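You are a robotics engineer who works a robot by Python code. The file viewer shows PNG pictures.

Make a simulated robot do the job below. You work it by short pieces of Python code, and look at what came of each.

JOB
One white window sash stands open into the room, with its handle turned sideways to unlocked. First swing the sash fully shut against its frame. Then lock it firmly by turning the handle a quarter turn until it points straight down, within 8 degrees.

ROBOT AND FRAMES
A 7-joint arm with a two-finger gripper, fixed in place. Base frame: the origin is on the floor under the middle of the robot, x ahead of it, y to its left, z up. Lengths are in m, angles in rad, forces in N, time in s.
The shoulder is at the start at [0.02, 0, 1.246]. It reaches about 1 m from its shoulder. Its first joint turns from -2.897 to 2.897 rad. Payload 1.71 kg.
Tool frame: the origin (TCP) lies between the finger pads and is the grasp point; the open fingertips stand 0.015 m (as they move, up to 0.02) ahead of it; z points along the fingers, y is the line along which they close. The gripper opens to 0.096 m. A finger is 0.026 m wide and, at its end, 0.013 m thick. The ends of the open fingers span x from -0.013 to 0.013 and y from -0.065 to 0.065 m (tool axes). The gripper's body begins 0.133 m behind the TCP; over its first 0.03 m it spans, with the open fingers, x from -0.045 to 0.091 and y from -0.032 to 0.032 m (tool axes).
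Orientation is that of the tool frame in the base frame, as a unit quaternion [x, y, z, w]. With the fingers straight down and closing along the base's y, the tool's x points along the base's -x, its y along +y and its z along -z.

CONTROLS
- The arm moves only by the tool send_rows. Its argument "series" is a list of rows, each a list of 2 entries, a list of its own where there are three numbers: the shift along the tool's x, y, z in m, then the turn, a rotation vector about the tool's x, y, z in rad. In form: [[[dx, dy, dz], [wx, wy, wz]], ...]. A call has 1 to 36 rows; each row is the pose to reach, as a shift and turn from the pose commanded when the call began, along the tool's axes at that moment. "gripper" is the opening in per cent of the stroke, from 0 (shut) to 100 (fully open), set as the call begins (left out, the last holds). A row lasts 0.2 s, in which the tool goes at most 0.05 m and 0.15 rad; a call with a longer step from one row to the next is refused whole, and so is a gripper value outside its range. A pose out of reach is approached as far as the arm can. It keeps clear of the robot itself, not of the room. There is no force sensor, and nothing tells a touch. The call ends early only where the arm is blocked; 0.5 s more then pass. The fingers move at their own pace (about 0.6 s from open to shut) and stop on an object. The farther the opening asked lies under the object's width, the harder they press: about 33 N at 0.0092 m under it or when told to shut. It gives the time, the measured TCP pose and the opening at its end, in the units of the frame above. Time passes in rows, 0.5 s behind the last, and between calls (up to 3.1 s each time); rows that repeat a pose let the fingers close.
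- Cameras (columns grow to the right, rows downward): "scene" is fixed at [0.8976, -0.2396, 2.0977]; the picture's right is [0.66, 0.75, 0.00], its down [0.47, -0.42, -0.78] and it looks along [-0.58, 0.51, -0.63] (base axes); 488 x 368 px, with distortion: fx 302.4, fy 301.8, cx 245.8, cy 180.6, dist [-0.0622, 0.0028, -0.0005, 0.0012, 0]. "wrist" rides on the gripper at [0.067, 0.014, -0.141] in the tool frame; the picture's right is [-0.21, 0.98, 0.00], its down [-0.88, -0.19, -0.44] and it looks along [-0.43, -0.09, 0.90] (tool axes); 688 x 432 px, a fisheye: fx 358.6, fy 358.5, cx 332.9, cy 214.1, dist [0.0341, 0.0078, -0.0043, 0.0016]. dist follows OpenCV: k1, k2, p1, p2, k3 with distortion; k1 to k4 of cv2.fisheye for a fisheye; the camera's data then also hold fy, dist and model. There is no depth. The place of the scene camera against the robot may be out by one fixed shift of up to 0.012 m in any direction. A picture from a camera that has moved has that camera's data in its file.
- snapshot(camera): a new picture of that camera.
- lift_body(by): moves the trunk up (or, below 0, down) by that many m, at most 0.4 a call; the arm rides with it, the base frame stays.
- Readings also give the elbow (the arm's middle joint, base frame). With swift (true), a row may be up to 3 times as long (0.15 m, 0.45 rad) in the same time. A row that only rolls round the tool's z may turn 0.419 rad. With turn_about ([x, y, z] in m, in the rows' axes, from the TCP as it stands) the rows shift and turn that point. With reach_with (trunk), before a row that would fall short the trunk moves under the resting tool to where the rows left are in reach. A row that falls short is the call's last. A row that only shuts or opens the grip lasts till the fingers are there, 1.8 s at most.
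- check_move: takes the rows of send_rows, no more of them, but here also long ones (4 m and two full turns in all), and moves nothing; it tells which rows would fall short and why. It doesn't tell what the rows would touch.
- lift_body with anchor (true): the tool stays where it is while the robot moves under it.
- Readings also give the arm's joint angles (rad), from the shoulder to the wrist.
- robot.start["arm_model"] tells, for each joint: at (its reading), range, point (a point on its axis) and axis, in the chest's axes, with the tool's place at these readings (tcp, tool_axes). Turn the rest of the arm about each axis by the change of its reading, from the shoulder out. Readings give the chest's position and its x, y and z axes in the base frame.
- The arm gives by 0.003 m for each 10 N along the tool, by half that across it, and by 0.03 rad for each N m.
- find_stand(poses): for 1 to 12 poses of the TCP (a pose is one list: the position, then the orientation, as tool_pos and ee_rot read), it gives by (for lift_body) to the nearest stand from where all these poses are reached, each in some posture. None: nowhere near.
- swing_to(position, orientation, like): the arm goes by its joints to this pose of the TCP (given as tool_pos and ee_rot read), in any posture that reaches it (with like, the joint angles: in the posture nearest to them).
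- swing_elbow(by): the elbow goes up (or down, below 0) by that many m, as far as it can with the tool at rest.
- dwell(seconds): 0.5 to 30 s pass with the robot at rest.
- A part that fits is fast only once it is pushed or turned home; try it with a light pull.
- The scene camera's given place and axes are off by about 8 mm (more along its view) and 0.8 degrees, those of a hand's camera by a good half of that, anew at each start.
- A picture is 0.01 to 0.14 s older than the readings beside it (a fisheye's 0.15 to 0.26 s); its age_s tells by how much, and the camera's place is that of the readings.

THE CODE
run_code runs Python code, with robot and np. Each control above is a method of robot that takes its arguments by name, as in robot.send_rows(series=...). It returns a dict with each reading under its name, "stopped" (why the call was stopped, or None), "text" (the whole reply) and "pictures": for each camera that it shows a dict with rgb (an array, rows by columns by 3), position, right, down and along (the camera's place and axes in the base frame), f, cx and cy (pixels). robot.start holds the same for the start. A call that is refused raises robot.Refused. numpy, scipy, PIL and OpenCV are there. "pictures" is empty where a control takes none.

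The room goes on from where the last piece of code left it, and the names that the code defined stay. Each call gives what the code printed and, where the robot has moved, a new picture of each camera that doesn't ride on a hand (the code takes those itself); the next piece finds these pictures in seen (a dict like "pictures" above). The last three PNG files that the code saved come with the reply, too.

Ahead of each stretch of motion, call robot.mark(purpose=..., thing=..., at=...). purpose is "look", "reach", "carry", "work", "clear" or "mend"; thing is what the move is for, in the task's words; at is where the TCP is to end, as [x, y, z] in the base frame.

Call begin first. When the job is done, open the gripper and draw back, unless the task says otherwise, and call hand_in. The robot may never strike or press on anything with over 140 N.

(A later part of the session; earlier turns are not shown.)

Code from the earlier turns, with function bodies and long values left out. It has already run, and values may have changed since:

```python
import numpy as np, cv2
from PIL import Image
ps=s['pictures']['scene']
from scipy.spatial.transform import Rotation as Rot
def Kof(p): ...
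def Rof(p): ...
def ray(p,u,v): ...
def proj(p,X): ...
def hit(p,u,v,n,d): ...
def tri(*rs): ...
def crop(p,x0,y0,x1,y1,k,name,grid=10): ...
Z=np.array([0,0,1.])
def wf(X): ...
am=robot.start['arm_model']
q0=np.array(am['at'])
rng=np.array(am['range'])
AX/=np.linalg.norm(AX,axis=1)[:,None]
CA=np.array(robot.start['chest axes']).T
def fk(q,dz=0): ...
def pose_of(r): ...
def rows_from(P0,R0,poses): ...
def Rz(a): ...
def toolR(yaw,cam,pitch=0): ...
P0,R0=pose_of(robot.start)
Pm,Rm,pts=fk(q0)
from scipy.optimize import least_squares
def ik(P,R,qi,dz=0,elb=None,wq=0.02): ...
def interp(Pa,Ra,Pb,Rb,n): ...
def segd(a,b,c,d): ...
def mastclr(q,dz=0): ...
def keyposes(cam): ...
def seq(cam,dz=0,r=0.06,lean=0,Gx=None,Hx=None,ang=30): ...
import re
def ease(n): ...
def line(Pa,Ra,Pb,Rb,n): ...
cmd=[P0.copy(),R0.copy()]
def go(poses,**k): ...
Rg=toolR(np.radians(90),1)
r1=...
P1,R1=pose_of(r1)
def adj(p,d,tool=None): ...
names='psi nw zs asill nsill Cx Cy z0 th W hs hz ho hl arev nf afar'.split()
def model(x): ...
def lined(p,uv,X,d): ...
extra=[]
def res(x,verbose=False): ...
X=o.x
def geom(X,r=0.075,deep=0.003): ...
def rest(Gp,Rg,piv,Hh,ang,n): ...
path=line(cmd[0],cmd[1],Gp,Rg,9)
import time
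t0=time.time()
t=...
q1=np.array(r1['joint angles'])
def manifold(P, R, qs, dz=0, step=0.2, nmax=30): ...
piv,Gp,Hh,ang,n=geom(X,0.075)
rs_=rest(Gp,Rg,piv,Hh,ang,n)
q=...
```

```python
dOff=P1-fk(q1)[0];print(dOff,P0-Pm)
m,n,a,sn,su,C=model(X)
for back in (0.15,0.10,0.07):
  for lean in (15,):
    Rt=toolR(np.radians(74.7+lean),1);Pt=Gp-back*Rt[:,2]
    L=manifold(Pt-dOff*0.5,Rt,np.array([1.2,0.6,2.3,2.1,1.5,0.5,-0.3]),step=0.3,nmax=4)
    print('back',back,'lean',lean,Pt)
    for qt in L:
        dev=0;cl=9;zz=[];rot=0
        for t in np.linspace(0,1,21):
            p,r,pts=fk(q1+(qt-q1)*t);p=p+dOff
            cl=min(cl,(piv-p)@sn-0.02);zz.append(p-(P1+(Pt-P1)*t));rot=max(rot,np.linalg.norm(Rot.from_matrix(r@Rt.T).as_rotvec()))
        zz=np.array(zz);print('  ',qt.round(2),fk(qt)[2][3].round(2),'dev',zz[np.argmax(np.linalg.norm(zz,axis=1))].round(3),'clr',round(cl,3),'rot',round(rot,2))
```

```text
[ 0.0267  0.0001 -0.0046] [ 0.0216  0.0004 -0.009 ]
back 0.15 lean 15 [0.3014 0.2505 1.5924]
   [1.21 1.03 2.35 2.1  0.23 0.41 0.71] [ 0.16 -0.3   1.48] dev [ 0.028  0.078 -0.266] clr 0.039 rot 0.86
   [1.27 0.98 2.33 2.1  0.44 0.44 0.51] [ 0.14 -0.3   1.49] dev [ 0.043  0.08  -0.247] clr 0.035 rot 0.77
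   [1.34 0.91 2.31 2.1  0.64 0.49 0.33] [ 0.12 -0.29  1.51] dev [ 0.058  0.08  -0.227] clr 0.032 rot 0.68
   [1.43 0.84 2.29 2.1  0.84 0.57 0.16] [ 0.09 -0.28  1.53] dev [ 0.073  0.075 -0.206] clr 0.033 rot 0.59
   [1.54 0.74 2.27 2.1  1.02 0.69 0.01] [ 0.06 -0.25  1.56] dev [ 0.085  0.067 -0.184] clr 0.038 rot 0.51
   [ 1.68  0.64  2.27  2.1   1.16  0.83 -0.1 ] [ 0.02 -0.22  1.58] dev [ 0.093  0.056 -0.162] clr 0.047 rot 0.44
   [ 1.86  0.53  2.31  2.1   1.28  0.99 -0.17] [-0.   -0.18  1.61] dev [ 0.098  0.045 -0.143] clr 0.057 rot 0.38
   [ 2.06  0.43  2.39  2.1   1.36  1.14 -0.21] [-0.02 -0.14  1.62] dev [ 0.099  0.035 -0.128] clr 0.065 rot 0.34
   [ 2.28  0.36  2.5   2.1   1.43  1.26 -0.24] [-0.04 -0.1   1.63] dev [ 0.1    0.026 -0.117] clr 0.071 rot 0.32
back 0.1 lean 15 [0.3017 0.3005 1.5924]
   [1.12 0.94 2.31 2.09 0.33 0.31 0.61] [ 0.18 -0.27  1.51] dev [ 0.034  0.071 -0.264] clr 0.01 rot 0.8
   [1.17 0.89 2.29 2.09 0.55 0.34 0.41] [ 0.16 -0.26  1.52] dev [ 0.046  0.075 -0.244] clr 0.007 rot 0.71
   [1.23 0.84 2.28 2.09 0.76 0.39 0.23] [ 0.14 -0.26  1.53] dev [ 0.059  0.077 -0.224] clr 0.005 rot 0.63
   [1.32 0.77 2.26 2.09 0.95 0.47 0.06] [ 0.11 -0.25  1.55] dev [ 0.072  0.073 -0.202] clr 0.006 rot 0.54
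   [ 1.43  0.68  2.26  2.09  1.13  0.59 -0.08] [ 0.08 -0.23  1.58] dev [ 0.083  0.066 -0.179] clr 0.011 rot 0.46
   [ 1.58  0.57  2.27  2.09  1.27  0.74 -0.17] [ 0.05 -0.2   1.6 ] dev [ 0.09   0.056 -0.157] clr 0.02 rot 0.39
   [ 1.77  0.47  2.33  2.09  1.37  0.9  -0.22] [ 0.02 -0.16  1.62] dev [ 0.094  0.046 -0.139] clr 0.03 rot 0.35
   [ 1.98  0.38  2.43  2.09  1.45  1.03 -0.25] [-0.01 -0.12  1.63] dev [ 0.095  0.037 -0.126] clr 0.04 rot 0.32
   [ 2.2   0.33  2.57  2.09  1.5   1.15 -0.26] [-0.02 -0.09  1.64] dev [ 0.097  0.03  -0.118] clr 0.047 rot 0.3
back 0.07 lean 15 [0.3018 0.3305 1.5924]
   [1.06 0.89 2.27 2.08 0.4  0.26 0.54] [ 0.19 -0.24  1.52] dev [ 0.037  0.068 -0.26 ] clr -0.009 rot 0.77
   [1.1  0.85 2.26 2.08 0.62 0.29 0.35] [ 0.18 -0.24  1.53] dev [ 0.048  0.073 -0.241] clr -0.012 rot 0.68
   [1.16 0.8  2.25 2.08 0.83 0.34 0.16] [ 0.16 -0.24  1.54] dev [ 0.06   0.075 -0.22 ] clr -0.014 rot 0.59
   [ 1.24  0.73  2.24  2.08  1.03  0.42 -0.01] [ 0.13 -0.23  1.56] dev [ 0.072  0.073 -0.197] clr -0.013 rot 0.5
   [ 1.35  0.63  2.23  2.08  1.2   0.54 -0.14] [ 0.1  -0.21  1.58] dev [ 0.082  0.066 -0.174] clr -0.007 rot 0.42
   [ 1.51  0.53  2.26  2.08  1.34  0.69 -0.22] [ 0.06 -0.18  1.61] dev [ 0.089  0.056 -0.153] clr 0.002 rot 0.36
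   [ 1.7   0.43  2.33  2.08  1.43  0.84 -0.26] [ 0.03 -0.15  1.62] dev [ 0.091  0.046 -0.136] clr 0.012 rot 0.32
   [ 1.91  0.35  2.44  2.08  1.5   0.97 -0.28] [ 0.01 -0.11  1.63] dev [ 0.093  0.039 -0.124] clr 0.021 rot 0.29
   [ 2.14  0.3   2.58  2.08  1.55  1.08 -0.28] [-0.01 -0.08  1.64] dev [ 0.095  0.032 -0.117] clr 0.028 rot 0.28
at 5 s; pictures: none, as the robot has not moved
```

```python
def rest(Gp,Rg,piv,Hh,ang,n,n1=9,n2=14,back=0.06):
    out=[]
    for t in np.arange(1,n1+1)/n1:
        M=Rz(-ang*t);out.append((Hh+M@(Gp-Hh),M@Rg))
    Gc,Rc=out[-1];pc=Hh+M@(piv-Hh)
    for t in np.arange(1,n2+1)/n2:
        M=Rot.from_rotvec(n*np.radians(94)*t).as_matrix();out.append((pc+M@(Gc-pc),M@Rc))
    out.append((out[-1][0]-back*out[-1][1][:,2],out[-1][1]));return out
def short(t):
    if t.startswith('every'):return 'OK'
    rows=re.findall(r'\d+',t[:t.index('(row')]);why=t[t.index('(row'):]
    return rows[0]+'-'+rows[-1]+(':body' if 'meet' in why[:40] else ':j'+re.search(r'joint (\d)',why).group(1) if 'joint' in why[:30] else ':?')
piv,Gp,Hh,ang,n=geom(X,0.07)
for pitch in (0,-8,8):
    for dz in (0,-0.04,-0.07,-0.10,-0.14):
        out=[]
        for lean in (-5,0,5,10,20,30,38):
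            Rg2=toolR(np.radians(74.7+lean),1,np.radians(pitch))
            ps_=line(cmd[0]+[0,0,dz],cmd[1],Gp,Rg2,9)+rest(Gp,Rg2,piv,Hh,ang,n)
            ps_=[(P-[0,0,dz],R) for P,R in ps_]
            out.append(short(robot.check_move(series=rows_from(cmd[0],cmd[1],ps_))['text']))
        print(pitch,dz,out)
```

```text
0 0 ['22-22:body', '24-33:body', '23-28:j1', '24-33:j1', '24-33:j1', '25-33:j5', '27-30:j5']
0 -0.04 ['25-25:body', '27-27:body', '27-33:body', '25-30:body', '25-33:j1', '25-33:j5', '27-33:j5']
0 -0.07 ['28-28:body', '28-28:body', '28-28:body', '33-33:body', '26-33:j1', '25-33:j5', '26-33:j5']
0 -0.1 ['14-33:body', '15-33:body', '16-33:body', '18-33:body', '26-33:j1', '25-33:j5', '26-33:j5']
0 -0.14 ['13-33:body', '15-33:body', '16-33:body', '20-33:body', '28-33:body', '26-33:j1', '27-33:j5']
-8 0 ['OK', '33-33:body', '31-31:body', '28-28:body', '26-33:j1', '27-33:j5', 'OK']
-8 -0.04 ['14-33:body', '15-33:body', '16-33:body', '20-33:body', '27-33:j1', '27-33:j5', '28-33:j5']
-8 -0.07 ['14-33:body', '15-33:body', '17-33:body', '33-33:body', '26-33:j5', '27-33:j5', '28-33:j5']
-8 -0.1 ['13-33:body', '15-33:body', '22-33:body', '23-33:body', '26-33:body', '27-33:j5', '28-33:j5']
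-8 -0.14 ['13-33:body', '15-33:body', '24-33:j7', '24-33:body', '27-33:body', '28-33:j5', '28-33:j5']
8 0 ['18-18:body', '20-20:body', '20-32:j1', '21-33:j1', '22-33:j1', '23-33:j5', 'OK']
8 -0.04 ['19-19:body', '22-33:body', '21-26:j1', '22-32:j1', '23-33:j1', '23-33:j5', '25-33:j5']
8 -0.07 ['20-20:body', '23-33:body', '24-33:body', '23-26:j1', '24-33:j1', '23-33:j5', '25-33:j5']
8 -0.1 ['21-21:body', '24-24:body', '25-33:body', '26-26:body', '24-33:j1', '24-33:j1', '25-33:j5']
8 -0.14 ['22-22:body', '24-24:body', '26-26:body', '26-33:body', '25-27:j1', '25-33:j1', '25-33:j5']
at 5 s; pictures: scene
```

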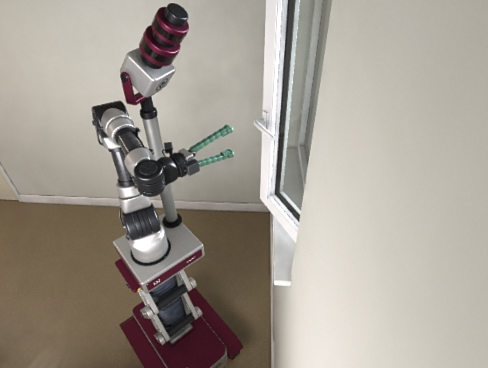

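```python
PT=np.array(am['point']);tcp0=np.array(am['tcp']);d_=AX[4]*0.025;PT[5]+=d_;PT[6]+=d_;tcp0=tcp0+d_
print(fk(q0)[0]-P0,fk(q1)[0]-P1,Rot.from_matrix(fk(q1)[1]@R1.T).as_rotvec())
def Jac(q,dz=0):
    p,r,pts=fk(q,dz);R=np.eye(3);J=np.zeros((6,7))
    for i in range(7):
        ax=CA@R@AX[i];J[:3,i]=np.cross(ax,p-pts[i]);J[3:,i]=ax
        R=R@Rot.from_rotvec(AX[i]*(q[i]-q0[i])).as_matrix()
    return J,p,r
def track(q,poses,dz=0):
    out=[];q=q.copy()
    for P,R in poses:
        for _ in range(25):
            J,p,r=Jac(q,dz);e=np.r_[P-p,Rot.from_matrix(R@r.T).as_rotvec()]
            if np.linalg.norm(e)<1e-4:break
            d=J.T@np.linalg.solve(J@J.T+1e-5*np.eye(6),e);q=q+d*min(1,.1/np.abs(d).max())
        out.append(q.copy())
    return np.array(out)
piv,Gp,Hh,ang,n=geom(X,0.075)
for lean in (5,15,25):
    Rt=toolR(np.radians(74.7+lean),1);print('lean',lean)
    L=manifold(Gp,Rt,np.array([1.0,0.6,2.1,2.0,1.2,0.4,-0.2]),step=0.4,nmax=5)
    for qt in L:
        T=track(qt,rest(Gp,Rt,piv,Hh,ang,n));mg=np.minimum(T-rng[:,0],rng[:,1]-T).min(0)
        print(qt.round(2),fk(qt)[2][3].round(2),'shut',T[8].round(2),'end',T[-2].round(2),'mg',mg.min().round(2),mg.argmin()+1,'clr',round(min(mastclr(q) for q in T),3),'step',np.abs(np.diff(T,axis=0)).max().round(2))
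```

```text
[ 0.0017 -0.0003 -0.    ] [-0.0022 -0.0032  0.0001] [-0.0022 -0.0174 -0.0031]
lean 5
[ 1.05  0.74  2.28  2.11 -0.07  0.    1.1 ] [ 0.17 -0.21  1.56] shut [ 1.69  0.08  2.81  1.91  0.76 -0.37  0.82] end [ 1.54 -0.11  2.86  1.99  0.82 -0.79  2.55] mg -0.34 3 clr -0.066 step 0.19
[1.05 0.74 2.28 2.11 0.21 0.   0.82] [ 0.17 -0.21  1.56] shut [ 1.41  0.09  2.55  1.91  0.79 -0.39  0.76] end [ 1.26 -0.12  2.55  1.99  0.81 -0.76  2.59] mg -0.04 3 clr -0.074 step 0.19
[1.05 0.74 2.28 2.11 0.49 0.   0.54] [ 0.17 -0.21  1.56] shut [ 1.08  0.12  2.26  1.91  0.84 -0.42  0.68] end [ 0.93 -0.17  2.17  1.99  0.79 -0.71  2.67] mg 0.27 3 clr -0.084 step 0.19
[1.05 0.74 2.28 2.11 0.78 0.   0.26] [ 0.17 -0.21  1.56] shut [ 0.74  0.21  2.01  1.91  0.92 -0.52  0.51] end [-0.14  0.64  1.64  1.99  0.72 -1.29  1.97] mg 0.28 3 clr 0.016 step 0.15
[ 1.05  0.74  2.28  2.11  1.06  0.   -0.03] [ 0.17 -0.21  1.56] shut [ 0.49  0.39  1.93  1.91  0.97 -0.69  0.29] end [-0.19  0.88  1.79  1.99  0.61 -1.46  1.76] mg 0.28 3 clr 0.063 step 0.14
[ 1.05  0.74  2.28  2.11  1.34  0.   -0.31] [ 0.17 -0.21  1.56] shut [ 0.38  0.52  1.94  1.91  0.97 -0.81  0.17] end [-0.23  1.    1.86  1.99  0.54 -1.53  1.65] mg 0.28 3 clr 0.091 step 0.14
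[ 1.04  0.75  2.28  2.11  1.62 -0.01 -0.59] [ 0.17 -0.21  1.56] shut [ 2.52  0.08  3.58  1.91  3.79  0.32 -2.16] end [ 2.3  -0.12  3.68  1.99  3.96  0.86 -0.67] mg -1.16 5 clr -0.065 step 0.3
[ 1.04  0.75  2.28  2.11  1.9  -0.   -0.87] [ 0.17 -0.21  1.56] shut [ 2.49  0.08  3.55  1.91  3.8   0.32 -2.17] end [ 2.28 -0.12  3.65  1.99  3.96  0.86 -0.67] mg -1.16 5 clr -0.065 step 0.3
[ 1.04  0.75  2.28  2.11  2.18 -0.   -1.15] [ 0.17 -0.21  1.56] shut [ 2.37  0.08  3.45  1.91  3.82  0.33 -2.2 ] end [ 2.18 -0.11  3.54  1.99  3.96  0.85 -0.66] mg -1.16 5 clr -0.065 step 0.29
[ 1.05  0.74  2.28  2.11  2.47 -0.   -1.43] [ 0.17 -0.21  1.56] shut [ 2.2   0.08  3.28  1.91  3.84  0.34 -2.23] end [ 2.02 -0.1   3.37  1.99  3.96  0.83 -0.64] mg -1.16 5 clr -0.064 step 0.27
[ 1.05  0.74  2.28  2.11  2.75 -0.   -1.72] [ 0.17 -0.21  1.56] shut [ 1.98  0.07  3.08  1.91  3.87  0.35 -2.27] end [ 1.81 -0.1   3.15  1.99  3.96  0.82 -0.62] mg -1.16 5 clr -0.064 step 0.23
lean 15
[ 0.84  0.92  2.21  2.03 -0.22  0.17  1.09] [ 0.25 -0.21  1.51] shut [ 1.13  0.15  2.21  1.92  0.16 -0.27  1.29] end [ 0.9  -0.31  2.08  2.04  0.64 -0.89  2.95] mg 0.05 7 clr -0.081 step 0.18
[0.87 0.88 2.2  2.03 0.07 0.17 0.82] [ 0.23 -0.21  1.52] shut [ 0.93  0.2   2.07  1.92  0.36 -0.29  1.04] end [-0.21  0.7   1.55  2.04  0.47 -1.44  2.06] mg 0.37 4 clr 0.025 step 0.16
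[0.9  0.85 2.19 2.03 0.36 0.18 0.55] [ 0.22 -0.21  1.53] shut [ 0.77  0.29  1.98  1.92  0.58 -0.33  0.75] end [-0.23  0.93  1.7   2.04  0.36 -1.54  1.83] mg 0.32 6 clr 0.05 step 0.16
[0.94 0.81 2.18 2.03 0.65 0.21 0.29] [ 0.21 -0.2   1.54] shut [ 0.62  0.41  1.95  1.92  0.78 -0.43  0.44] end [-0.27  1.1   1.81  2.04  0.26 -1.6   1.65] mg 0.25 6 clr 0.082 step 0.16
[1.01 0.74 2.16 2.03 0.94 0.26 0.04] [ 0.18 -0.2   1.56] shut [ 0.48  0.58  1.97  1.92  0.9  -0.57  0.17] end [-0.31  1.24  1.9   2.04  0.17 -1.63  1.49] mg 0.21 6 clr 0.117 step 0.16
[ 1.11  0.64  2.16  2.03  1.2   0.38 -0.16] [ 0.15 -0.19  1.58] shut [ 0.37  0.72  2.01  1.92  0.94 -0.71 -0.01] end [-0.35  1.35  1.97  2.04  0.1  -1.65  1.37] mg 0.19 6 clr 0.14 step 0.28
[ 1.29  0.5   2.18  2.03  1.39  0.56 -0.27] [ 0.1  -0.16  1.61] shut [ 1.79  0.09  2.79  1.92  2.98  0.27 -1.45] end [ 1.62 -0.18  2.93  2.04  3.79  1.03 -0.42] mg -0.98 5 clr -0.066 step 0.26
[ 1.54  0.37  2.29  2.03  1.52  0.74 -0.31] [ 0.05 -0.12  1.63] shut [ 1.89  0.09  2.88  1.92  2.95  0.27 -1.41] end [ 1.72 -0.17  3.04  2.04  3.79  1.04 -0.44] mg -0.98 5 clr -0.062 step 0.27
[ 1.82  0.28  2.47  2.04  1.59  0.88 -0.31] [ 0.02 -0.09  1.64] shut [ 2.03  0.08  3.02  1.92  2.91  0.27 -1.36] end [ 1.86 -0.17  3.2   2.04  3.79  1.06 -0.46] mg -0.98 5 clr -0.058 step 0.28
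[ 2.13  0.23  2.7   2.04  1.64  0.98 -0.31] [ 0.   -0.06  1.65] shut [ 2.24  0.08  3.21  1.92  2.86  0.28 -1.29] end [ 2.05 -0.18  3.41  2.04  3.78  1.08 -0.5 ] mg -0.98 5 clr -0.054 step 0.29
[ 2.43  0.21  2.94  2.04  1.68  1.06 -0.3 ] [-0.01 -0.04  1.65] shut [ 2.49  0.09  3.44  1.92  2.8   0.28 -1.21] end [ 2.29 -0.2   3.68  2.04  3.78  1.11 -0.54] mg -1.14 3 clr -0.047 step 0.28
lean 25
[ 0.67  1.08  2.19  1.94 -0.3   0.37  1.05] [ 0.31 -0.19  1.46] shut [ 0.71  0.37  1.89  1.9  -0.1  -0.2   1.32] end [-0.27  0.93  1.58  2.05  0.14 -1.61  1.93] mg 0.23 6 clr 0.09 step 0.16
[ 0.72  1.01  2.15  1.94 -0.01  0.35  0.8 ] [ 0.29 -0.19  1.48] shut [ 0.67  0.42  1.89  1.9   0.17 -0.2   1.01] end [-0.29  1.13  1.71  2.05  0.02 -1.63  1.71] mg 0.21 6 clr 0.103 step 0.17
[0.77 0.94 2.12 1.94 0.28 0.37 0.54] [ 0.27 -0.2   1.5 ] shut [ 0.62  0.48  1.9   1.9   0.43 -0.22  0.69] end [-0.33  1.32  1.84  2.05 -0.1  -1.62  1.5 ] mg 0.22 6 clr 0.117 step 0.17
[0.83 0.86 2.08 1.94 0.57 0.41 0.29] [ 0.24 -0.19  1.52] shut [ 0.57  0.56  1.92  1.9   0.68 -0.27  0.37] end [-0.38  1.48  1.95  2.05 -0.2  -1.59  1.32] mg 0.25 6 clr 0.134 step 0.16
[0.91 0.76 2.04 1.94 0.85 0.49 0.07] [ 0.21 -0.19  1.55] shut [ 0.48  0.69  1.96  1.9   0.9  -0.38  0.05] end [-0.44  1.61  2.05  2.05 -0.28 -1.56  1.17] mg 0.3 6 clr 0.138 step 0.16
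[ 1.02  0.62  2.    1.94  1.1   0.64 -0.11] [ 0.16 -0.17  1.58] shut [ 0.37  0.85  2.04  1.9   1.01 -0.54 -0.21] end [-0.49  1.7   2.13  2.05 -0.34 -1.52  1.06] mg 0.33 2 clr 0.132 step 0.26
[ 1.17  0.44  1.98  1.94  1.31  0.83 -0.22] [ 0.11 -0.13  1.62] shut [ 1.23  0.11  2.16  1.9   2.26  0.36 -0.82] end [ 1.2  -0.33  2.41  2.05  3.72  1.18 -0.16] mg -0.91 5 clr -0.081 step 0.16
[ 1.39  0.28  2.05  1.94  1.46  1.02 -0.27] [ 0.07 -0.09  1.64] shut [ 1.43  0.09  2.34  1.9   2.23  0.39 -0.76] end [ 1.34 -0.3   2.58  2.05  3.71  1.21 -0.22] mg -0.9 5 clr -0.082 step 0.17
[ 1.66  0.18  2.22  1.94  1.54  1.15 -0.28] [ 0.05 -0.05  1.65] shut [ 1.62  0.07  2.51  1.9   2.21  0.41 -0.72] end [ 1.49 -0.28  2.76  2.05  3.7   1.24 -0.26] mg -0.89 5 clr -0.078 step 0.17
[ 1.95  0.13  2.45  1.94  1.58  1.22 -0.28] [ 0.03 -0.03  1.65] shut [ 1.86  0.06  2.73  1.9   2.19  0.42 -0.69] end [ 1.69 -0.27  2.99  2.05  3.69  1.27 -0.32] mg -0.87 5 clr -0.069 step 0.17
[ 2.25  0.11  2.72  1.94  1.61  1.27 -0.28] [ 0.03 -0.02  1.65] shut [ 2.12  0.06  2.99  1.9   2.18  0.44 -0.67] end [ 1.92 -0.26  3.25  2.05  3.67  1.3  -0.38] mg -0.86 5 clr -0.054 step 0.18
at 5 s; pictures: none, as the robot has not moved
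```

```python
from scipy.optimize import minimize
m,n,a,sn,su,C=model(X)
Rg=toolR(np.radians(90),1)
def evalq(qt,verbose=False):
    ts=np.linspace(0,1,11);F=[fk(q1+(qt-q1)*t) for t in ts];Ps=np.array([f[0] for f in F])
    sink=min(Ps[0,2],Ps[-1,2])-Ps[:,2].min()
    clr=min((piv-p)@sn-0.03 for p in Ps)
    wall=max(p@n for p in Ps)
    Lp=np.linalg.norm(np.diff(Ps,axis=0),axis=1).sum()+np.linalg.norm(Gp-Ps[-1])
    Lr=sum(np.linalg.norm(Rot.from_matrix(F[i][1]@F[i+1][1].T).as_rotvec()) for i in range(10))+np.linalg.norm(Rot.from_matrix(F[-1][1]@Rg.T).as_rotvec())
    T=track(qt,interp(F[-1][0],F[-1][1],Gp,Rg,4));el=fk(T[-1])[2][3]
    c=Lp+0.12*Lr+20*max(0,sink-0.035)+20*max(0,0.06-clr)+3*max(0,0.70-T[-1][1])+3*max(0,T[-1][1]-.85)+3*max(0,T[:,2].max()-2.4)
    if verbose:print('sink',round(sink,3),'clr',round(clr,3),'wall',round(wall,3),'Lp',round(Lp,3),'Lr',round(Lr,2),'\nend',Ps[-1],F[-1][1][:,2],F[-1][1][:,1],'\ngrasp q',T[-1].round(2),el.round(2),'\n',Ps.round(3))
    return c
t0=time.time();best=[]
for g in ([0.7,0.45,1.7,1.9,1.3,1.0,-0.3],[1.2,0.6,1.9,1.8,1.3,1.0,-0.3]):
    o=minimize(evalq,g,method='Nelder-Mead',options=dict(maxfev=900,initial_simplex=np.vstack([g,np.array(g)+0.2*np.eye(7)]),adaptive=True));best.append(o);print(o.x.round(2),o.fun,time.time()-t0);evalq(o.x,True)
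```

```text
[0.76 0.16 1.43 1.34 0.37 1.73 0.48] 0.6012567270431722 51.42078685760498
sink 0.031 clr 0.06 wall 0.421 Lp 0.311 Lr 2.42 
end [0.3052 0.2895 1.5316] [-0.2802  0.4161 -0.8651] [-0.1802  0.8624  0.4731] 
grasp q [ 1.05  0.7   2.16  2.03  1.07  0.32 -0.07] [ 0.17 -0.19  1.57] 
 [[0.284 0.243 1.612]
 [0.283 0.27  1.584]
 [0.279 0.289 1.559]
 [0.276 0.302 1.537]
 [0.273 0.309 1.52 ]
 [0.272 0.312 1.508]
 [0.274 0.312 1.502]
 [0.278 0.309 1.501]
 [0.284 0.304 1.505]
 [0.294 0.298 1.516]
 [0.305 0.29  1.532]]
[ 1.52 -0.15  1.68  1.    0.65  2.07 -0.01] 0.5911258022836134 102.37761187553406
sink 0.028 clr 0.073 wall 0.41 Lp 0.292 Lr 2.5 
end [0.3058 0.2468 1.6279] [-0.1095  0.387  -0.9156] [-0.4592  0.7972  0.3919] 
grasp q [ 1.05  0.7   2.16  2.03  1.07  0.32 -0.07] [ 0.17 -0.19  1.57] 
 [[0.284 0.243 1.612]
 [0.28  0.264 1.606]
 [0.278 0.279 1.598]
 [0.278 0.289 1.591]
 [0.28  0.295 1.586]
 [0.283 0.295 1.584]
 [0.287 0.292 1.585]
 [0.292 0.285 1.59 ]
 [0.297 0.275 1.599]
 [0.302 0.262 1.611]
 [0.306 0.247 1.628]]
at 5 s; pictures: none, as the robot has not moved
```

```python
def pathinfo(qa,qt):
    ts=np.linspace(0,1,21);F=[fk(qa+(qt-qa)*t) for t in ts];Ps=np.array([f[0] for f in F])
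    sink=min(Ps[0,2],Ps[-1,2])-Ps[:,2].min();clr=min((piv-p)@sn-0.03 for p in Ps)
    dev=np.linalg.norm(Ps-(Ps[0]+(Ps[-1]-Ps[0])*ts[:,None]),axis=1).max()
    return 'sink %.3f clr %.3f dev %.3f len %.3f mast %.3f'%(sink,clr,dev,np.linalg.norm(np.diff(Ps,axis=0),axis=1).sum(),min(mastclr(qa+(qt-qa)*t) for t in ts))
print(mastclr(q1))
for yaw,back,dx in ((105,0.10,0.0),(110,0.10,0.0),(115,0.10,0),(105,0.10,0.03)):
    Rt=toolR(np.radians(yaw),1);Pt=Gp-back*Rt[:,2]+[dx,0,0];print(yaw,Pt)
    for qt in manifold(Pt,Rt,np.array([1.0,0.3,1.6,1.9,1.4,1.2,-0.3]),step=0.25,nmax=4):
        print('  ',qt.round(2),fk(qt)[2][3].round(2),pathinfo(q1,qt))
```

```text
-0.014232410926748408
105 [0.3281 0.3039 1.5924]
   [1.1  0.81 2.   1.88 0.79 0.84 0.1 ] [ 0.18 -0.23  1.54] sink 0.174 clr -0.002 dev 0.202 len 0.428 mast -0.021
   [ 1.16  0.7   1.95  1.88  0.94  0.94 -0.01] [ 0.15 -0.21  1.56] sink 0.153 clr 0.003 dev 0.183 len 0.384 mast -0.022
   [ 1.24  0.58  1.91  1.88  1.07  1.05 -0.1 ] [ 0.12 -0.19  1.59] sink 0.131 clr 0.011 dev 0.162 len 0.339 mast -0.023
   [ 1.32  0.45  1.87  1.88  1.2   1.18 -0.16] [ 0.1  -0.15  1.61] sink 0.110 clr 0.020 dev 0.141 len 0.294 mast -0.026
   [ 1.42  0.33  1.85  1.88  1.3   1.32 -0.21] [ 0.07 -0.11  1.63] sink 0.090 clr 0.028 dev 0.120 len 0.253 mast -0.030
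   [ 1.56  0.21  1.88  1.88  1.39  1.45 -0.24] [ 0.06 -0.07  1.64] sink 0.075 clr 0.035 dev 0.104 len 0.221 mast -0.035
   [ 1.72  0.14  1.98  1.88  1.45  1.54 -0.26] [ 0.05 -0.04  1.65] sink 0.068 clr 0.038 dev 0.096 len 0.207 mast -0.041
   [ 1.9   0.1   2.12  1.88  1.48  1.59 -0.26] [ 0.04 -0.03  1.65] sink 0.067 clr 0.039 dev 0.096 len 0.207 mast -0.046
   [ 2.09  0.07  2.28  1.88  1.5   1.62 -0.26] [ 0.04 -0.02  1.65] sink 0.070 clr 0.040 dev 0.099 len 0.213 mast -0.050
110 [0.3364 0.3065 1.5924]
   [0.99 0.83 1.93 1.8  0.73 0.93 0.13] [ 0.21 -0.22  1.53] sink 0.165 clr -0.004 dev 0.193 len 0.411 mast -0.020
   [1.04 0.72 1.87 1.8  0.88 1.02 0.02] [ 0.18 -0.2   1.56] sink 0.144 clr 0.001 dev 0.173 len 0.366 mast -0.021
   [ 1.1   0.6   1.8   1.8   1.02  1.13 -0.07] [ 0.15 -0.18  1.58] sink 0.122 clr 0.009 dev 0.151 len 0.320 mast -0.022
   [ 1.14  0.47  1.72  1.8   1.15  1.26 -0.14] [ 0.13 -0.15  1.61] sink 0.100 clr 0.018 dev 0.128 len 0.273 mast -0.024
   [ 1.18  0.34  1.63  1.8   1.26  1.4  -0.2 ] [ 0.1  -0.11  1.63] sink 0.077 clr 0.026 dev 0.104 len 0.226 mast -0.026
   [ 1.18  0.21  1.52  1.8   1.37  1.53 -0.23] [ 0.09 -0.06  1.64] sink 0.055 clr 0.035 dev 0.080 len 0.181 mast -0.029
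   [ 1.12  0.12  1.38  1.8   1.43  1.63 -0.25] [ 0.08 -0.03  1.65] sink 0.038 clr 0.041 dev 0.061 len 0.146 mast -0.031
   [ 0.99  0.07  1.2   1.8   1.47  1.68 -0.26] [ 0.07 -0.02  1.65] sink 0.026 clr 0.045 dev 0.046 len 0.122 mast -0.030
   [ 0.82  0.05  1.02  1.8   1.49  1.71 -0.26] [ 0.07 -0.01  1.65] sink 0.017 clr 0.048 dev 0.034 len 0.105 mast -0.027
115 [0.3444 0.3099 1.5924]
   [ 0.56  0.14  0.82  1.71  1.43  1.72 -0.24] [ 0.1  -0.02  1.64] sink 0.011 clr 0.043 dev 0.028 len 0.103 mast -0.019
   [ 0.71  0.17  1.01  1.71  1.39  1.68 -0.23] [ 0.11 -0.03  1.64] sink 0.022 clr 0.041 dev 0.041 len 0.120 mast -0.022
   [ 0.84  0.23  1.19  1.71  1.35  1.61 -0.22] [ 0.12 -0.05  1.64] sink 0.036 clr 0.036 dev 0.058 len 0.146 mast -0.023
   [ 0.93  0.31  1.36  1.71  1.27  1.53 -0.2 ] [ 0.13 -0.08  1.63] sink 0.053 clr 0.029 dev 0.078 len 0.181 mast -0.023
   [ 0.97  0.41  1.51  1.71  1.18  1.41 -0.16] [ 0.14 -0.11  1.61] sink 0.074 clr 0.021 dev 0.101 len 0.223 mast -0.023
   [ 0.97  0.54  1.63  1.71  1.06  1.29 -0.1 ] [ 0.17 -0.15  1.59] sink 0.097 clr 0.012 dev 0.124 len 0.269 mast -0.021
   [ 0.95  0.66  1.73  1.71  0.93  1.18 -0.02] [ 0.19 -0.17  1.57] sink 0.119 clr 0.004 dev 0.147 len 0.316 mast -0.020
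   [0.92 0.78 1.81 1.71 0.79 1.08 0.08] [ 0.22 -0.2   1.54] sink 0.141 clr -0.003 dev 0.169 len 0.362 mast -0.020
   [0.87 0.88 1.89 1.71 0.63 1.   0.18] [ 0.24 -0.21  1.51] sink 0.161 clr -0.008 dev 0.190 len 0.407 mast -0.019
105 [0.3581 0.3039 1.5924]
   [1.03 0.8  1.92 1.8  0.76 0.88 0.1 ] [ 0.2  -0.22  1.53] sink 0.165 clr -0.005 dev 0.192 len 0.410 mast -0.020
   [ 1.08  0.69  1.86  1.8   0.91  0.98 -0.  ] [ 0.17 -0.2   1.56] sink 0.144 clr 0.001 dev 0.172 len 0.365 mast -0.021
   [ 1.13  0.58  1.79  1.8   1.05  1.09 -0.09] [ 0.14 -0.18  1.59] sink 0.121 clr 0.009 dev 0.149 len 0.319 mast -0.022
   [ 1.18  0.45  1.71  1.8   1.18  1.22 -0.16] [ 0.12 -0.14  1.61] sink 0.098 clr 0.018 dev 0.126 len 0.273 mast -0.024
   [ 1.22  0.31  1.63  1.8   1.29  1.36 -0.21] [ 0.1  -0.1   1.63] sink 0.075 clr 0.027 dev 0.102 len 0.227 mast -0.027
   [ 1.22  0.19  1.51  1.8   1.4   1.49 -0.24] [ 0.08 -0.06  1.64] sink 0.053 clr 0.035 dev 0.077 len 0.183 mast -0.030
   [ 1.14  0.11  1.37  1.8   1.46  1.58 -0.25] [ 0.07 -0.03  1.65] sink 0.037 clr 0.040 dev 0.058 len 0.151 mast -0.032
   [ 1.    0.07  1.19  1.8   1.49  1.63 -0.26] [ 0.07 -0.02  1.65] sink 0.025 clr 0.043 dev 0.044 len 0.129 mast -0.030
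   [ 0.84  0.05  1.01  1.8   1.51  1.65 -0.26] [ 0.07 -0.01  1.65] sink 0.016 clr 0.045 dev 0.033 len 0.115 mast -0.027
at 5 s; pictures: none, as the robot has not moved
```

```python
for yaw,back in ((110,0.09),(114,0.09),(118,0.09)):
    Rt=toolR(np.radians(yaw),1);Pt=Gp-back*toolR(np.radians(100),1)[:,2]
    qs=track(q1,line(P1,R1,Pt,Rt,8))[-1];print(yaw,Pt,qs.round(2),fk(qs)[2][3].round(3),robot.check_move(series=rows_from(cmd[0],cmd[1],line(cmd[0],cmd[1],Pt,Rt,7)))['text'])
    for qt in manifold(Pt,Rt,qs,step=0.25,nmax=11)[11::2]+manifold(Pt,Rt,qs,step=0.25,nmax=11)[:0]:
        T=track(qt,line(Pt,Rt,Gp,Rg,8)+rest(Gp,Rg,piv,Hh,ang,n));mg=np.minimum(T-rng[:,0],rng[:,1]-T).min(0)
        print('   ',qt.round(2),fk(qt)[2][3].round(3),'grasp',T[7].round(2),'mg',mg.min().round(2),mg.argmin()+1,'clr',round(min(mastclr(q) for q in T),3))
```

```text
110 [0.3178 0.3119 1.5924] [ 0.13 -0.01  0.31  1.85  1.53  1.74 -0.27] [0.051 0.007 1.649] every row is in reach
    [ 0.13 -0.01  0.31  1.85  1.53  1.74 -0.27] [0.051 0.007 1.649] grasp [ 0.06 -0.23  0.43  2.03  1.76  1.24 -0.27] mg -0.9 5 clr -0.072
    [ 0.49 -0.02  0.66  1.85  1.53  1.75 -0.27] [0.051 0.01  1.649] grasp [ 0.45 -0.29  0.72  2.03  1.82  1.37 -0.24] mg -0.89 5 clr -0.092
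    [ 0.84 -0.03  1.    1.85  1.54  1.76 -0.27] [0.05  0.014 1.649] grasp [ 0.79 -0.43  0.92  2.03  1.91  1.55 -0.18] mg -0.68 5 clr -0.085
    [ 1.21 -0.07  1.33  1.85  1.57  1.81 -0.27] [0.048 0.03  1.648] grasp [ 0.98 -0.55  0.98  2.03  2.01  1.71 -0.12] mg -0.56 5 clr -0.083
    [ 1.44 -0.25  1.41  1.85  1.72  2.01 -0.25] [0.045 0.098 1.638] grasp [ 1.05 -0.6   0.99  2.03  2.05  1.77 -0.09] mg -0.51 5 clr -0.078
    [ 1.59 -0.51  1.32  1.85  1.96  2.29 -0.16] [0.06  0.187 1.602] grasp [ 1.2  -0.75  0.98  2.03  2.18  1.94  0.01] mg -0.37 5 clr -0.073
114 [0.3178 0.3119 1.5924] [ 0.12  0.03  0.31  1.8   1.5   1.78 -0.26] [0.069 0.006 1.647] every row is in reach
    [ 0.12  0.03  0.31  1.8   1.5   1.78 -0.26] [0.069 0.006 1.647] grasp [ 0.05 -0.23  0.43  2.03  1.76  1.24 -0.27] mg -0.9 5 clr -0.071
    [ 0.46  0.04  0.67  1.8   1.49  1.77 -0.26] [0.07  0.001 1.647] grasp [ 0.43 -0.29  0.72  2.03  1.82  1.36 -0.24] mg -0.89 5 clr -0.093
    [ 0.8   0.05  1.03  1.8   1.48  1.74 -0.26] [ 0.072 -0.007  1.647] grasp [ 0.79 -0.42  0.92  2.03  1.91  1.55 -0.18] mg -0.69 5 clr -0.085
    [ 1.1   0.13  1.4   1.8   1.42  1.66 -0.25] [ 0.079 -0.035  1.645] grasp [ 0.98 -0.55  0.98  2.03  2.    1.71 -0.12] mg -0.56 5 clr -0.081
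    [ 1.15  0.35  1.64  1.8   1.24  1.42 -0.19] [ 0.11  -0.107  1.625] grasp [ 1.55  0.36  2.29  2.03  1.52  0.76 -0.31] mg -0.98 5 clr -0.062
    [ 1.06  0.61  1.8   1.8   1.    1.16 -0.06] [ 0.161 -0.177  1.581] grasp [ 1.26  0.52  2.17  2.03  1.37  0.54 -0.26] mg -0.98 5 clr -0.067
118 [0.3178 0.3119 1.5924] [ 0.1   0.08  0.32  1.75  1.48  1.83 -0.26] [0.087 0.005 1.645] every row is in reach
    [ 0.1   0.08  0.32  1.75  1.48  1.83 -0.26] [0.087 0.005 1.645] grasp [ 0.04 -0.22  0.42  2.03  1.75  1.24 -0.27] mg -0.9 5 clr -0.07
    [ 0.44  0.09  0.69  1.75  1.45  1.79 -0.26] [ 0.089 -0.006  1.644] grasp [ 0.43 -0.29  0.71  2.03  1.81  1.36 -0.24] mg -0.9 5 clr -0.093
    [ 0.76  0.13  1.06  1.75  1.41  1.73 -0.25] [ 0.095 -0.025  1.643] grasp [ 0.79 -0.42  0.92  2.03  1.91  1.55 -0.18] mg -0.69 5 clr -0.085
    [ 0.99  0.26  1.41  1.75  1.3   1.58 -0.21] [ 0.112 -0.071  1.633] grasp [ 1.62  0.33  2.33  2.03  1.54  0.8  -0.31] mg -0.98 5 clr -0.061
    [ 1.01  0.5   1.66  1.75  1.09  1.34 -0.12] [ 0.153 -0.141  1.601] grasp [ 1.42  0.42  2.23  2.03  1.47  0.68 -0.3 ] mg -0.98 5 clr -0.064
    [0.94 0.75 1.83 1.75 0.83 1.11 0.05] [ 0.207 -0.193  1.548] grasp [ 1.09  0.66  2.15  2.03  1.17  0.37 -0.14] mg 0.19 6 clr 0.139
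at 5 s; pictures: scene
```

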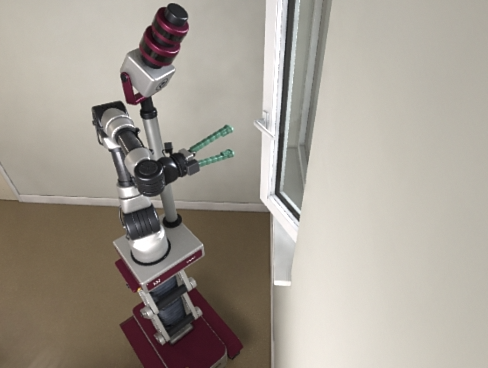

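```python
Rs=toolR(np.radians(119),1);Ps=Gp-0.09*toolR(np.radians(100),1)[:,2]
robot.mark(purpose='reach',thing='window handle',at=list(map(float,Ps)))
r2=go(line(cmd[0],cmd[1],Ps,Rs,7),gripper=58)
w2=robot.snapshot(camera='wrist')['pictures']['wrist']; s2=robot.snapshot(camera='scene')['pictures']['scene']
Image.fromarray(w2['rgb']).resize((1376,864),Image.LANCZOS).save('w.png')
```

```text
time_s: 6.5
tool_pos: [0.3156, 0.3109, 1.5923]
ee_rot: [-0.176, 0.684, 0.686, -0.175]
grip_width: 0.056
joint angles: [0.086, 0.072, 0.319, 1.751, 1.475, 1.824, -0.272]
elbow: [0.0861, 0.0074, 1.6463]
joints allow a turn about the tool's z of: [3.142, -2.618]
trunk travel left (down, up): [-0.325, 0.061]
chest position: [0.0194, 0.0, 1.2457]
chest axes: [[0.9999, 0.0, -0.0162], [0.0, 1.0, 0.0], [0.0162, 0.0, 0.9999]]
err pos [-0.0022 -0.001  -0.0001] rot [ 0.0031 -0.0007 -0.0045] stopped None
at 6 s; pictures: scene, w.png
```

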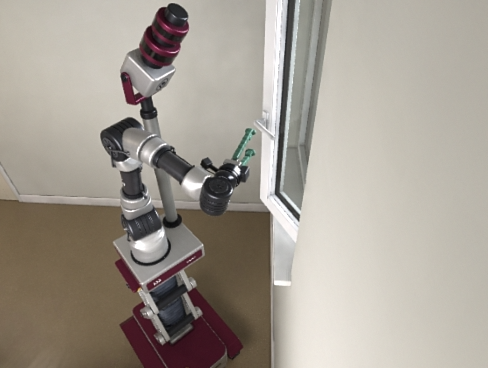

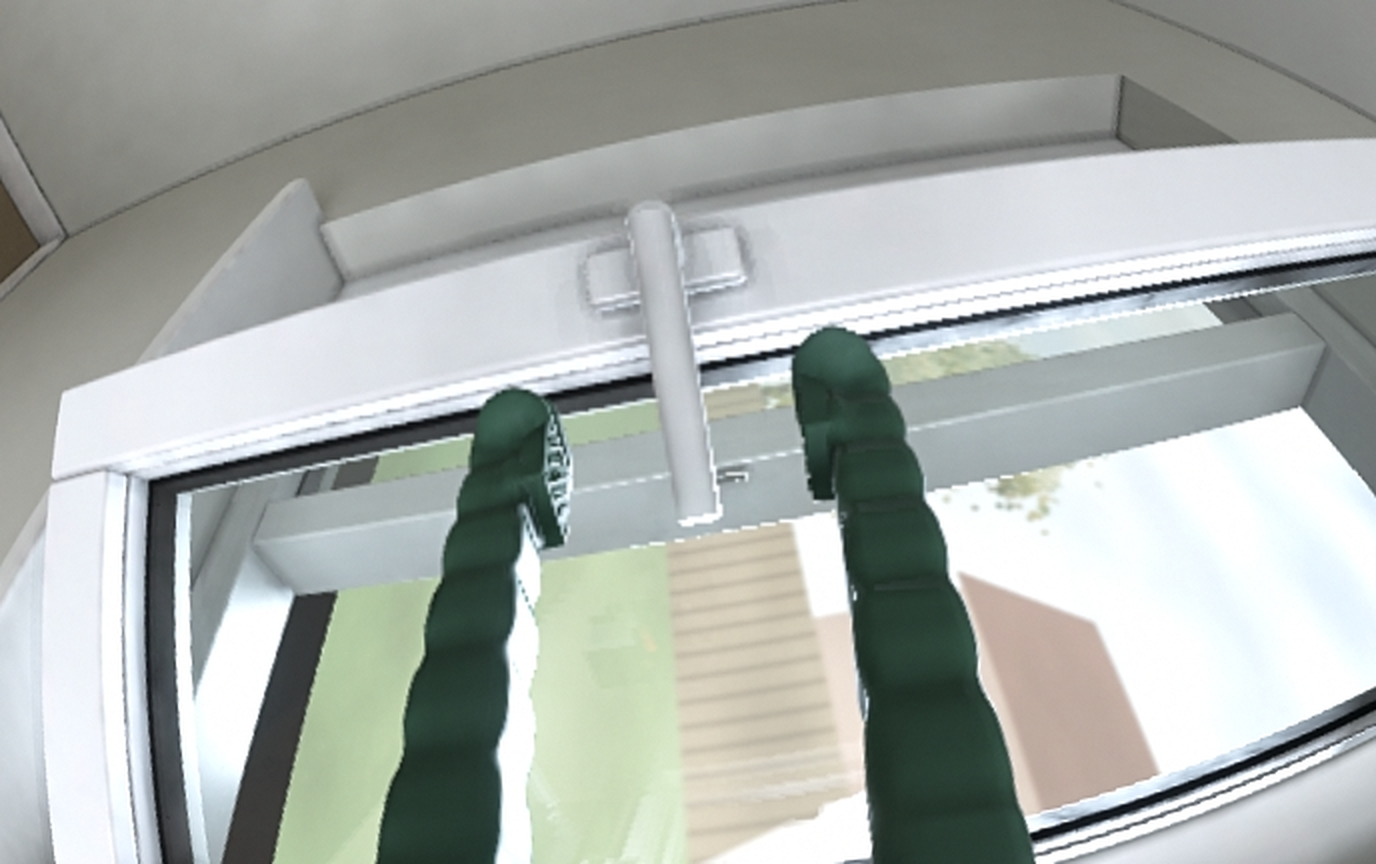

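```python
robot.mark(purpose='reach',thing='window handle',at=list(map(float,Ps)))
r3=robot.swing_elbow(by=-0.115);print(r3['text'])
w3=robot.snapshot(camera='wrist')['pictures']['wrist']; s3=robot.snapshot(camera='scene')['pictures']['scene']
crop(w2,280,90,400,275,6,'a.png')
crop(w3,280,90,400,275,6,'b.png')
print(robot.check_move(series=rows_from(cmd[0],cmd[1],line(cmd[0],cmd[1],Gp,Rg,8)+rest(Gp,Rg,piv,Hh,ang,n)))['text'])
```

```text
time_s: 9.2
tool_pos: [0.3173, 0.3102, 1.5923]
ee_rot: [-0.176, 0.683, 0.685, -0.179]
grip_width: 0.056
joint angles: [0.862, 0.813, 1.908, 1.747, 0.73, 1.016, 0.129]
elbow: [0.2292, -0.1915, 1.5316]
trunk travel left (down, up): [-0.325, 0.061]
chest position: [0.0212, 0.0006, 1.2458]
chest axes: [[0.9998, 0.0001, -0.0174], [-0.0001, 1.0, 0.0003], [0.0174, -0.0003, 0.9998]]
every row is in reach
at 9 s; pictures: scene, a.png, b.png
```

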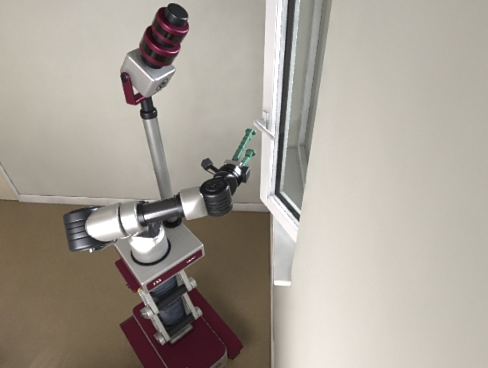

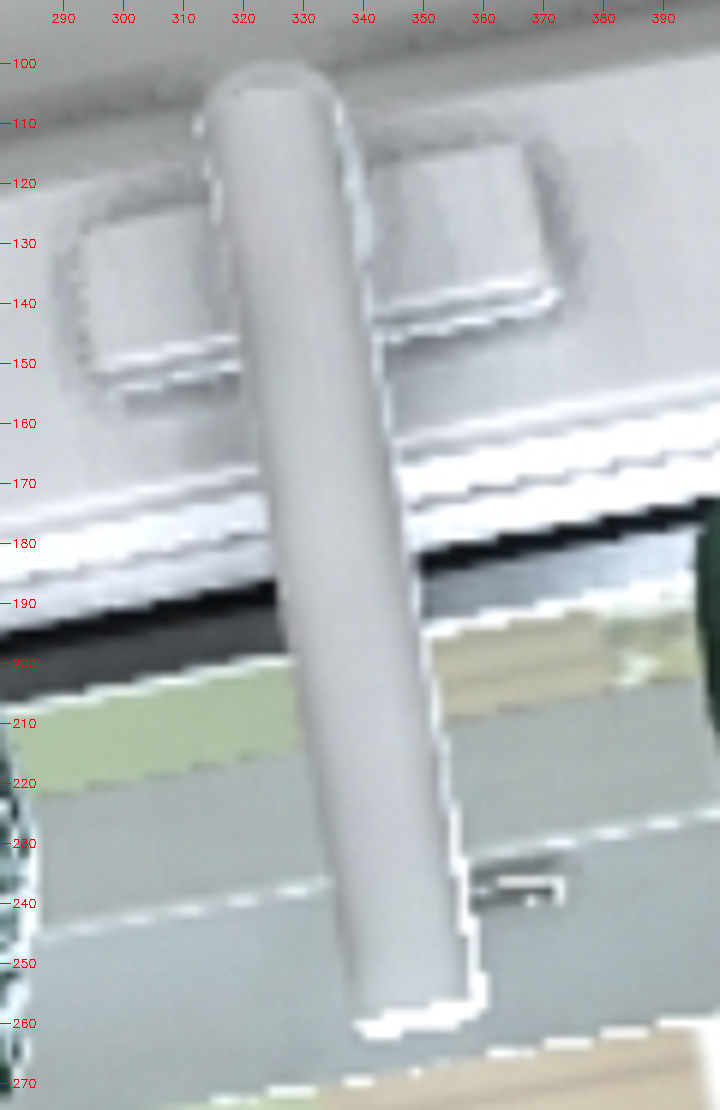

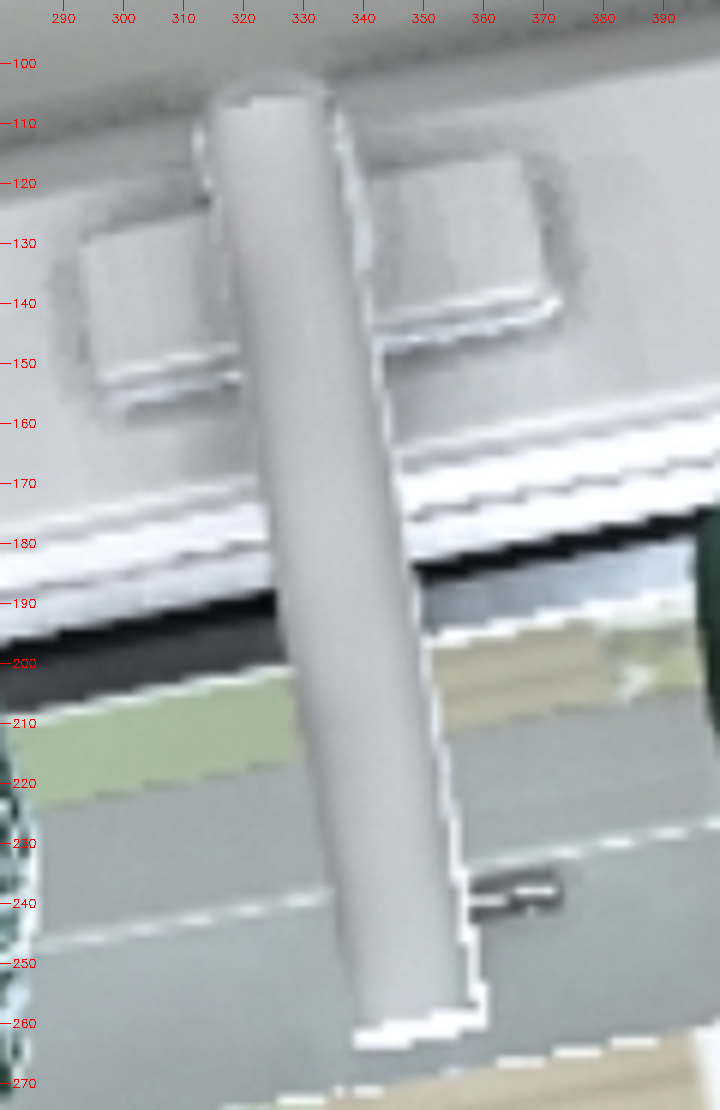

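```python
P2,R2=pose_of(r2)
def ex2(x,pt,ln):
    W2=adj(w2,x[6:12]);S=adj(ps,x[:6]);m,n,a,sn,su,C=model(x);hp=C+su*m['hs'];hp[2]=m['hz']
    pt(W2,C,(31.5,196.5),1.2,'C2')
    ln(W2,(281,123.5),C,Z,1,'e2');ln(W2,(399,98),C,Z,1,'e2');ln(W2,(650,70),C,Z,1.5,'e2')
    pt(W2,hp-sn*0.009,(331.5,131.5),1.2,'rose2')
    pt(W2,hp-sn*m['ho']+su*m['hl'],(349.5,259.5),1.2,'l1_2')
    pt(W2,hp-sn*m['ho']-su*.005,(325,107),3,'l0_2')
    pt(W2,a*m['afar']+n*m['nf']+Z*m['zs'],(172.5,141.5),2,'far2');pt(W2,a*m['afar']+n*m['nw']+Z*m['zs'],(161,112),2,'farw2')
extra[:]=[ex2]
o=least_squares(res,X,loss='soft_l1',x_scale=0.01);X2=o.x
res(X2,True);sd=np.sqrt(np.diag(np.linalg.inv(o.jac.T@o.jac)));print(X2[:12])
for k,v,v0,d in zip(names,X2[12:],X[12:],sd[12:]):print(k,round(v,4),round(v0,4),round(d,4))
piv,Gp,Hh,ang,n=geom(X2,0.075);print(piv,Gp,Hh,np.degrees(ang))
for lean in (10,15,20):
    for extra_ang in (0,3):
        Rt=toolR(np.radians(74.7+lean),1)
        print(lean,extra_ang,short(robot.check_move(series=rows_from(cmd[0],cmd[1],line(cmd[0],cmd[1],Gp,Rt,8)+rest(Gp,Rt,piv,Hh,ang+np.radians(extra_ang),n,back=0.1)))['text']))
```

```text
f (232.5, 128.5) [-1.7 -0.3]
f (233.5, 152.5) [-1.8 -1.2]
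f0 (210.5, 341) [ 1.8 -2.2]
f0 (243.5, 314.5) [-1.1 -1.3]
fw (430, 177) [-13.3   8.7]
fw (246, 212) [4.4 5. ]
C (259.5, 198) [-0.  -0.1]
C (20.5, 148.5) [ 0.3 -0. ]
bot (295, 242.5) 0.3
bot (275, 216.5) -0.4
edge (265.3, 5) -0.4
edge (262.3, 100) -0.4
edge (250, 61) -1.3
edge (349, 39.5) 0.2
edge (560, 14.5) -1.0
bot (84.5, 352.5) -0.7
bot (30, 191) -0.5
Ch (99, 387) [ 0.9 -0.4]
rose (301, 75.5) [-0.5  0.2]
rosetop (264.2, 111) [0.  0.6]
l0 (294.5, 65) [-0.4 -1.4]
l0 (255, 121.5) [0.2 0.3]
l1 (323, 202) [-0.2 -0.3]
l1 (273.7, 137.7) [0.  0.8]
sill (273.8, 280) [0.5 0.4]
sill (634, 52) [ 0.5 -0.9]
sillw (290.7, 280.7) [0.  0.4]
sillw (665, 98) [0.6 0.9]
sillf (273.3, 220) 0.1
floor (269.7, 213) 0.1
floor (270.3, 295) 0.1
floor (270.7, 366) 0.1
floor (445, 0) 0.6
floor (265, 257.5) 1.3
floor (350, 130) -0.4
rev (55.5, 416) [-0.8  0.2]
rev (295, 242.5) -0.2
rev (331.3, 2) 0.1
revf (94, 410) [ 0.4 -0.2]
far (130, 24) [0.  0.1]
far (297, 147.5) [-0.5 -0.6]
C2 (31.5, 196.5) [ 0.1 -0.1]
e2 (281, 123.5) 1.5
e2 (399, 98) 0.1
e2 (650, 70) 0.4
rose2 (331.5, 131.5) [0.2 0.3]
l1_2 (349.5, 259.5) [1.  0.1]
l0_2 (325, 107) [-0.1 -0.3]
far2 (172.5, 141.5) [ 0.9 -0.7]
farw2 (161, 112) [-1.3  1. ]
[ 0.006   0.0018  0.0022 -0.0026  0.0111  0.014   0.001  -0.0002 -0.0048
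  0.0037 -0.0043 -0.0016]
psi 0.7765 0.7805 0.0052
nw 0.5994 0.5957 0.0027
zs 1.1564 1.1617 0.0042
asill -0.198 -0.2025 0.0039
nsill 0.542 0.5387 0.0031
Cx 0.2122 0.212 0.0024
Cy 0.4705 0.4628 0.0025
z0 1.1965 1.2042 0.0047
th 1.2995 1.303 0.0085
W 0.3612 0.3556 0.0048
hs 0.0283 0.0285 0.0011
hz 1.5909 1.5924 0.0022
ho 0.041 0.0392 0.0023
hl 0.1201 0.1183 0.0017
arev -0.1671 -0.1694 0.0045
nf 0.684 0.6781 0.0052
afar 0.6736 0.66 0.0114
[0.2285 0.4234 1.5909] [0.3016 0.4062 1.5909] [0.5632 0.3697 1.5909] 29.96177713695174
10 0 OK
10 3 OK
15 0 OK
15 3 OK
20 0 OK
20 3 OK
at 9 s; pictures: scene
```

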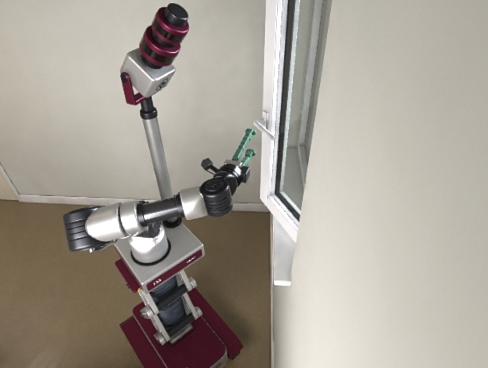

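```python
Gp=Gp+[0,0,-0.002]
robot.mark(purpose='reach',thing='window handle',at=list(map(float,Gp)))
r4=go(line(cmd[0],cmd[1],Gp,Rg,9))
w4=robot.snapshot(camera='wrist')['pictures']['wrist']; s4=robot.snapshot(camera='scene')['pictures']['scene']
Image.fromarray(w4['rgb']).resize((1376,864),Image.LANCZOS).save('w.png')
crop(w4,230,40,470,320,4,'a.png',20)
crop(s4,215,90,305,170,11,'c.png')
m,n,a,sn,su,C=model(X2);W4=adj(w4,X2[6:12])
print(proj(W4,[piv,piv+su*0.075,piv+su*m['hl'],piv+sn*(m['ho']-.009)]))
```

```text
time_s: 11.3
tool_pos: [0.3, 0.4042, 1.5888]
ee_rot: [0.001, 0.708, 0.707, 0.001]
grip_width: 0.056
joint angles: [0.932, 0.723, 2.19, 2.046, 1.004, 0.169, -0.017]
elbow: [0.193, -0.1792, 1.5631]
joints allow a turn about the tool's z of: [3.316, -5.061]
trunk travel left (down, up): [-0.325, 0.061]
chest position: [0.0205, 0.0, 1.2451]
chest axes: [[0.9999, 0.0001, -0.0165], [-0.0001, 1.0, 0.0], [0.0165, 0.0, 0.9999]]
err pos [-0.0016 -0.002  -0.0001] rot [-0.0014  0.     -0.0028] stopped None
[[303.8546  52.4028]
 [337.6702 216.6084]
 [355.9765 306.6541]
 [312.3184  67.3137]]
at 11 s; pictures: scene, w.png, a.png, c.png
```

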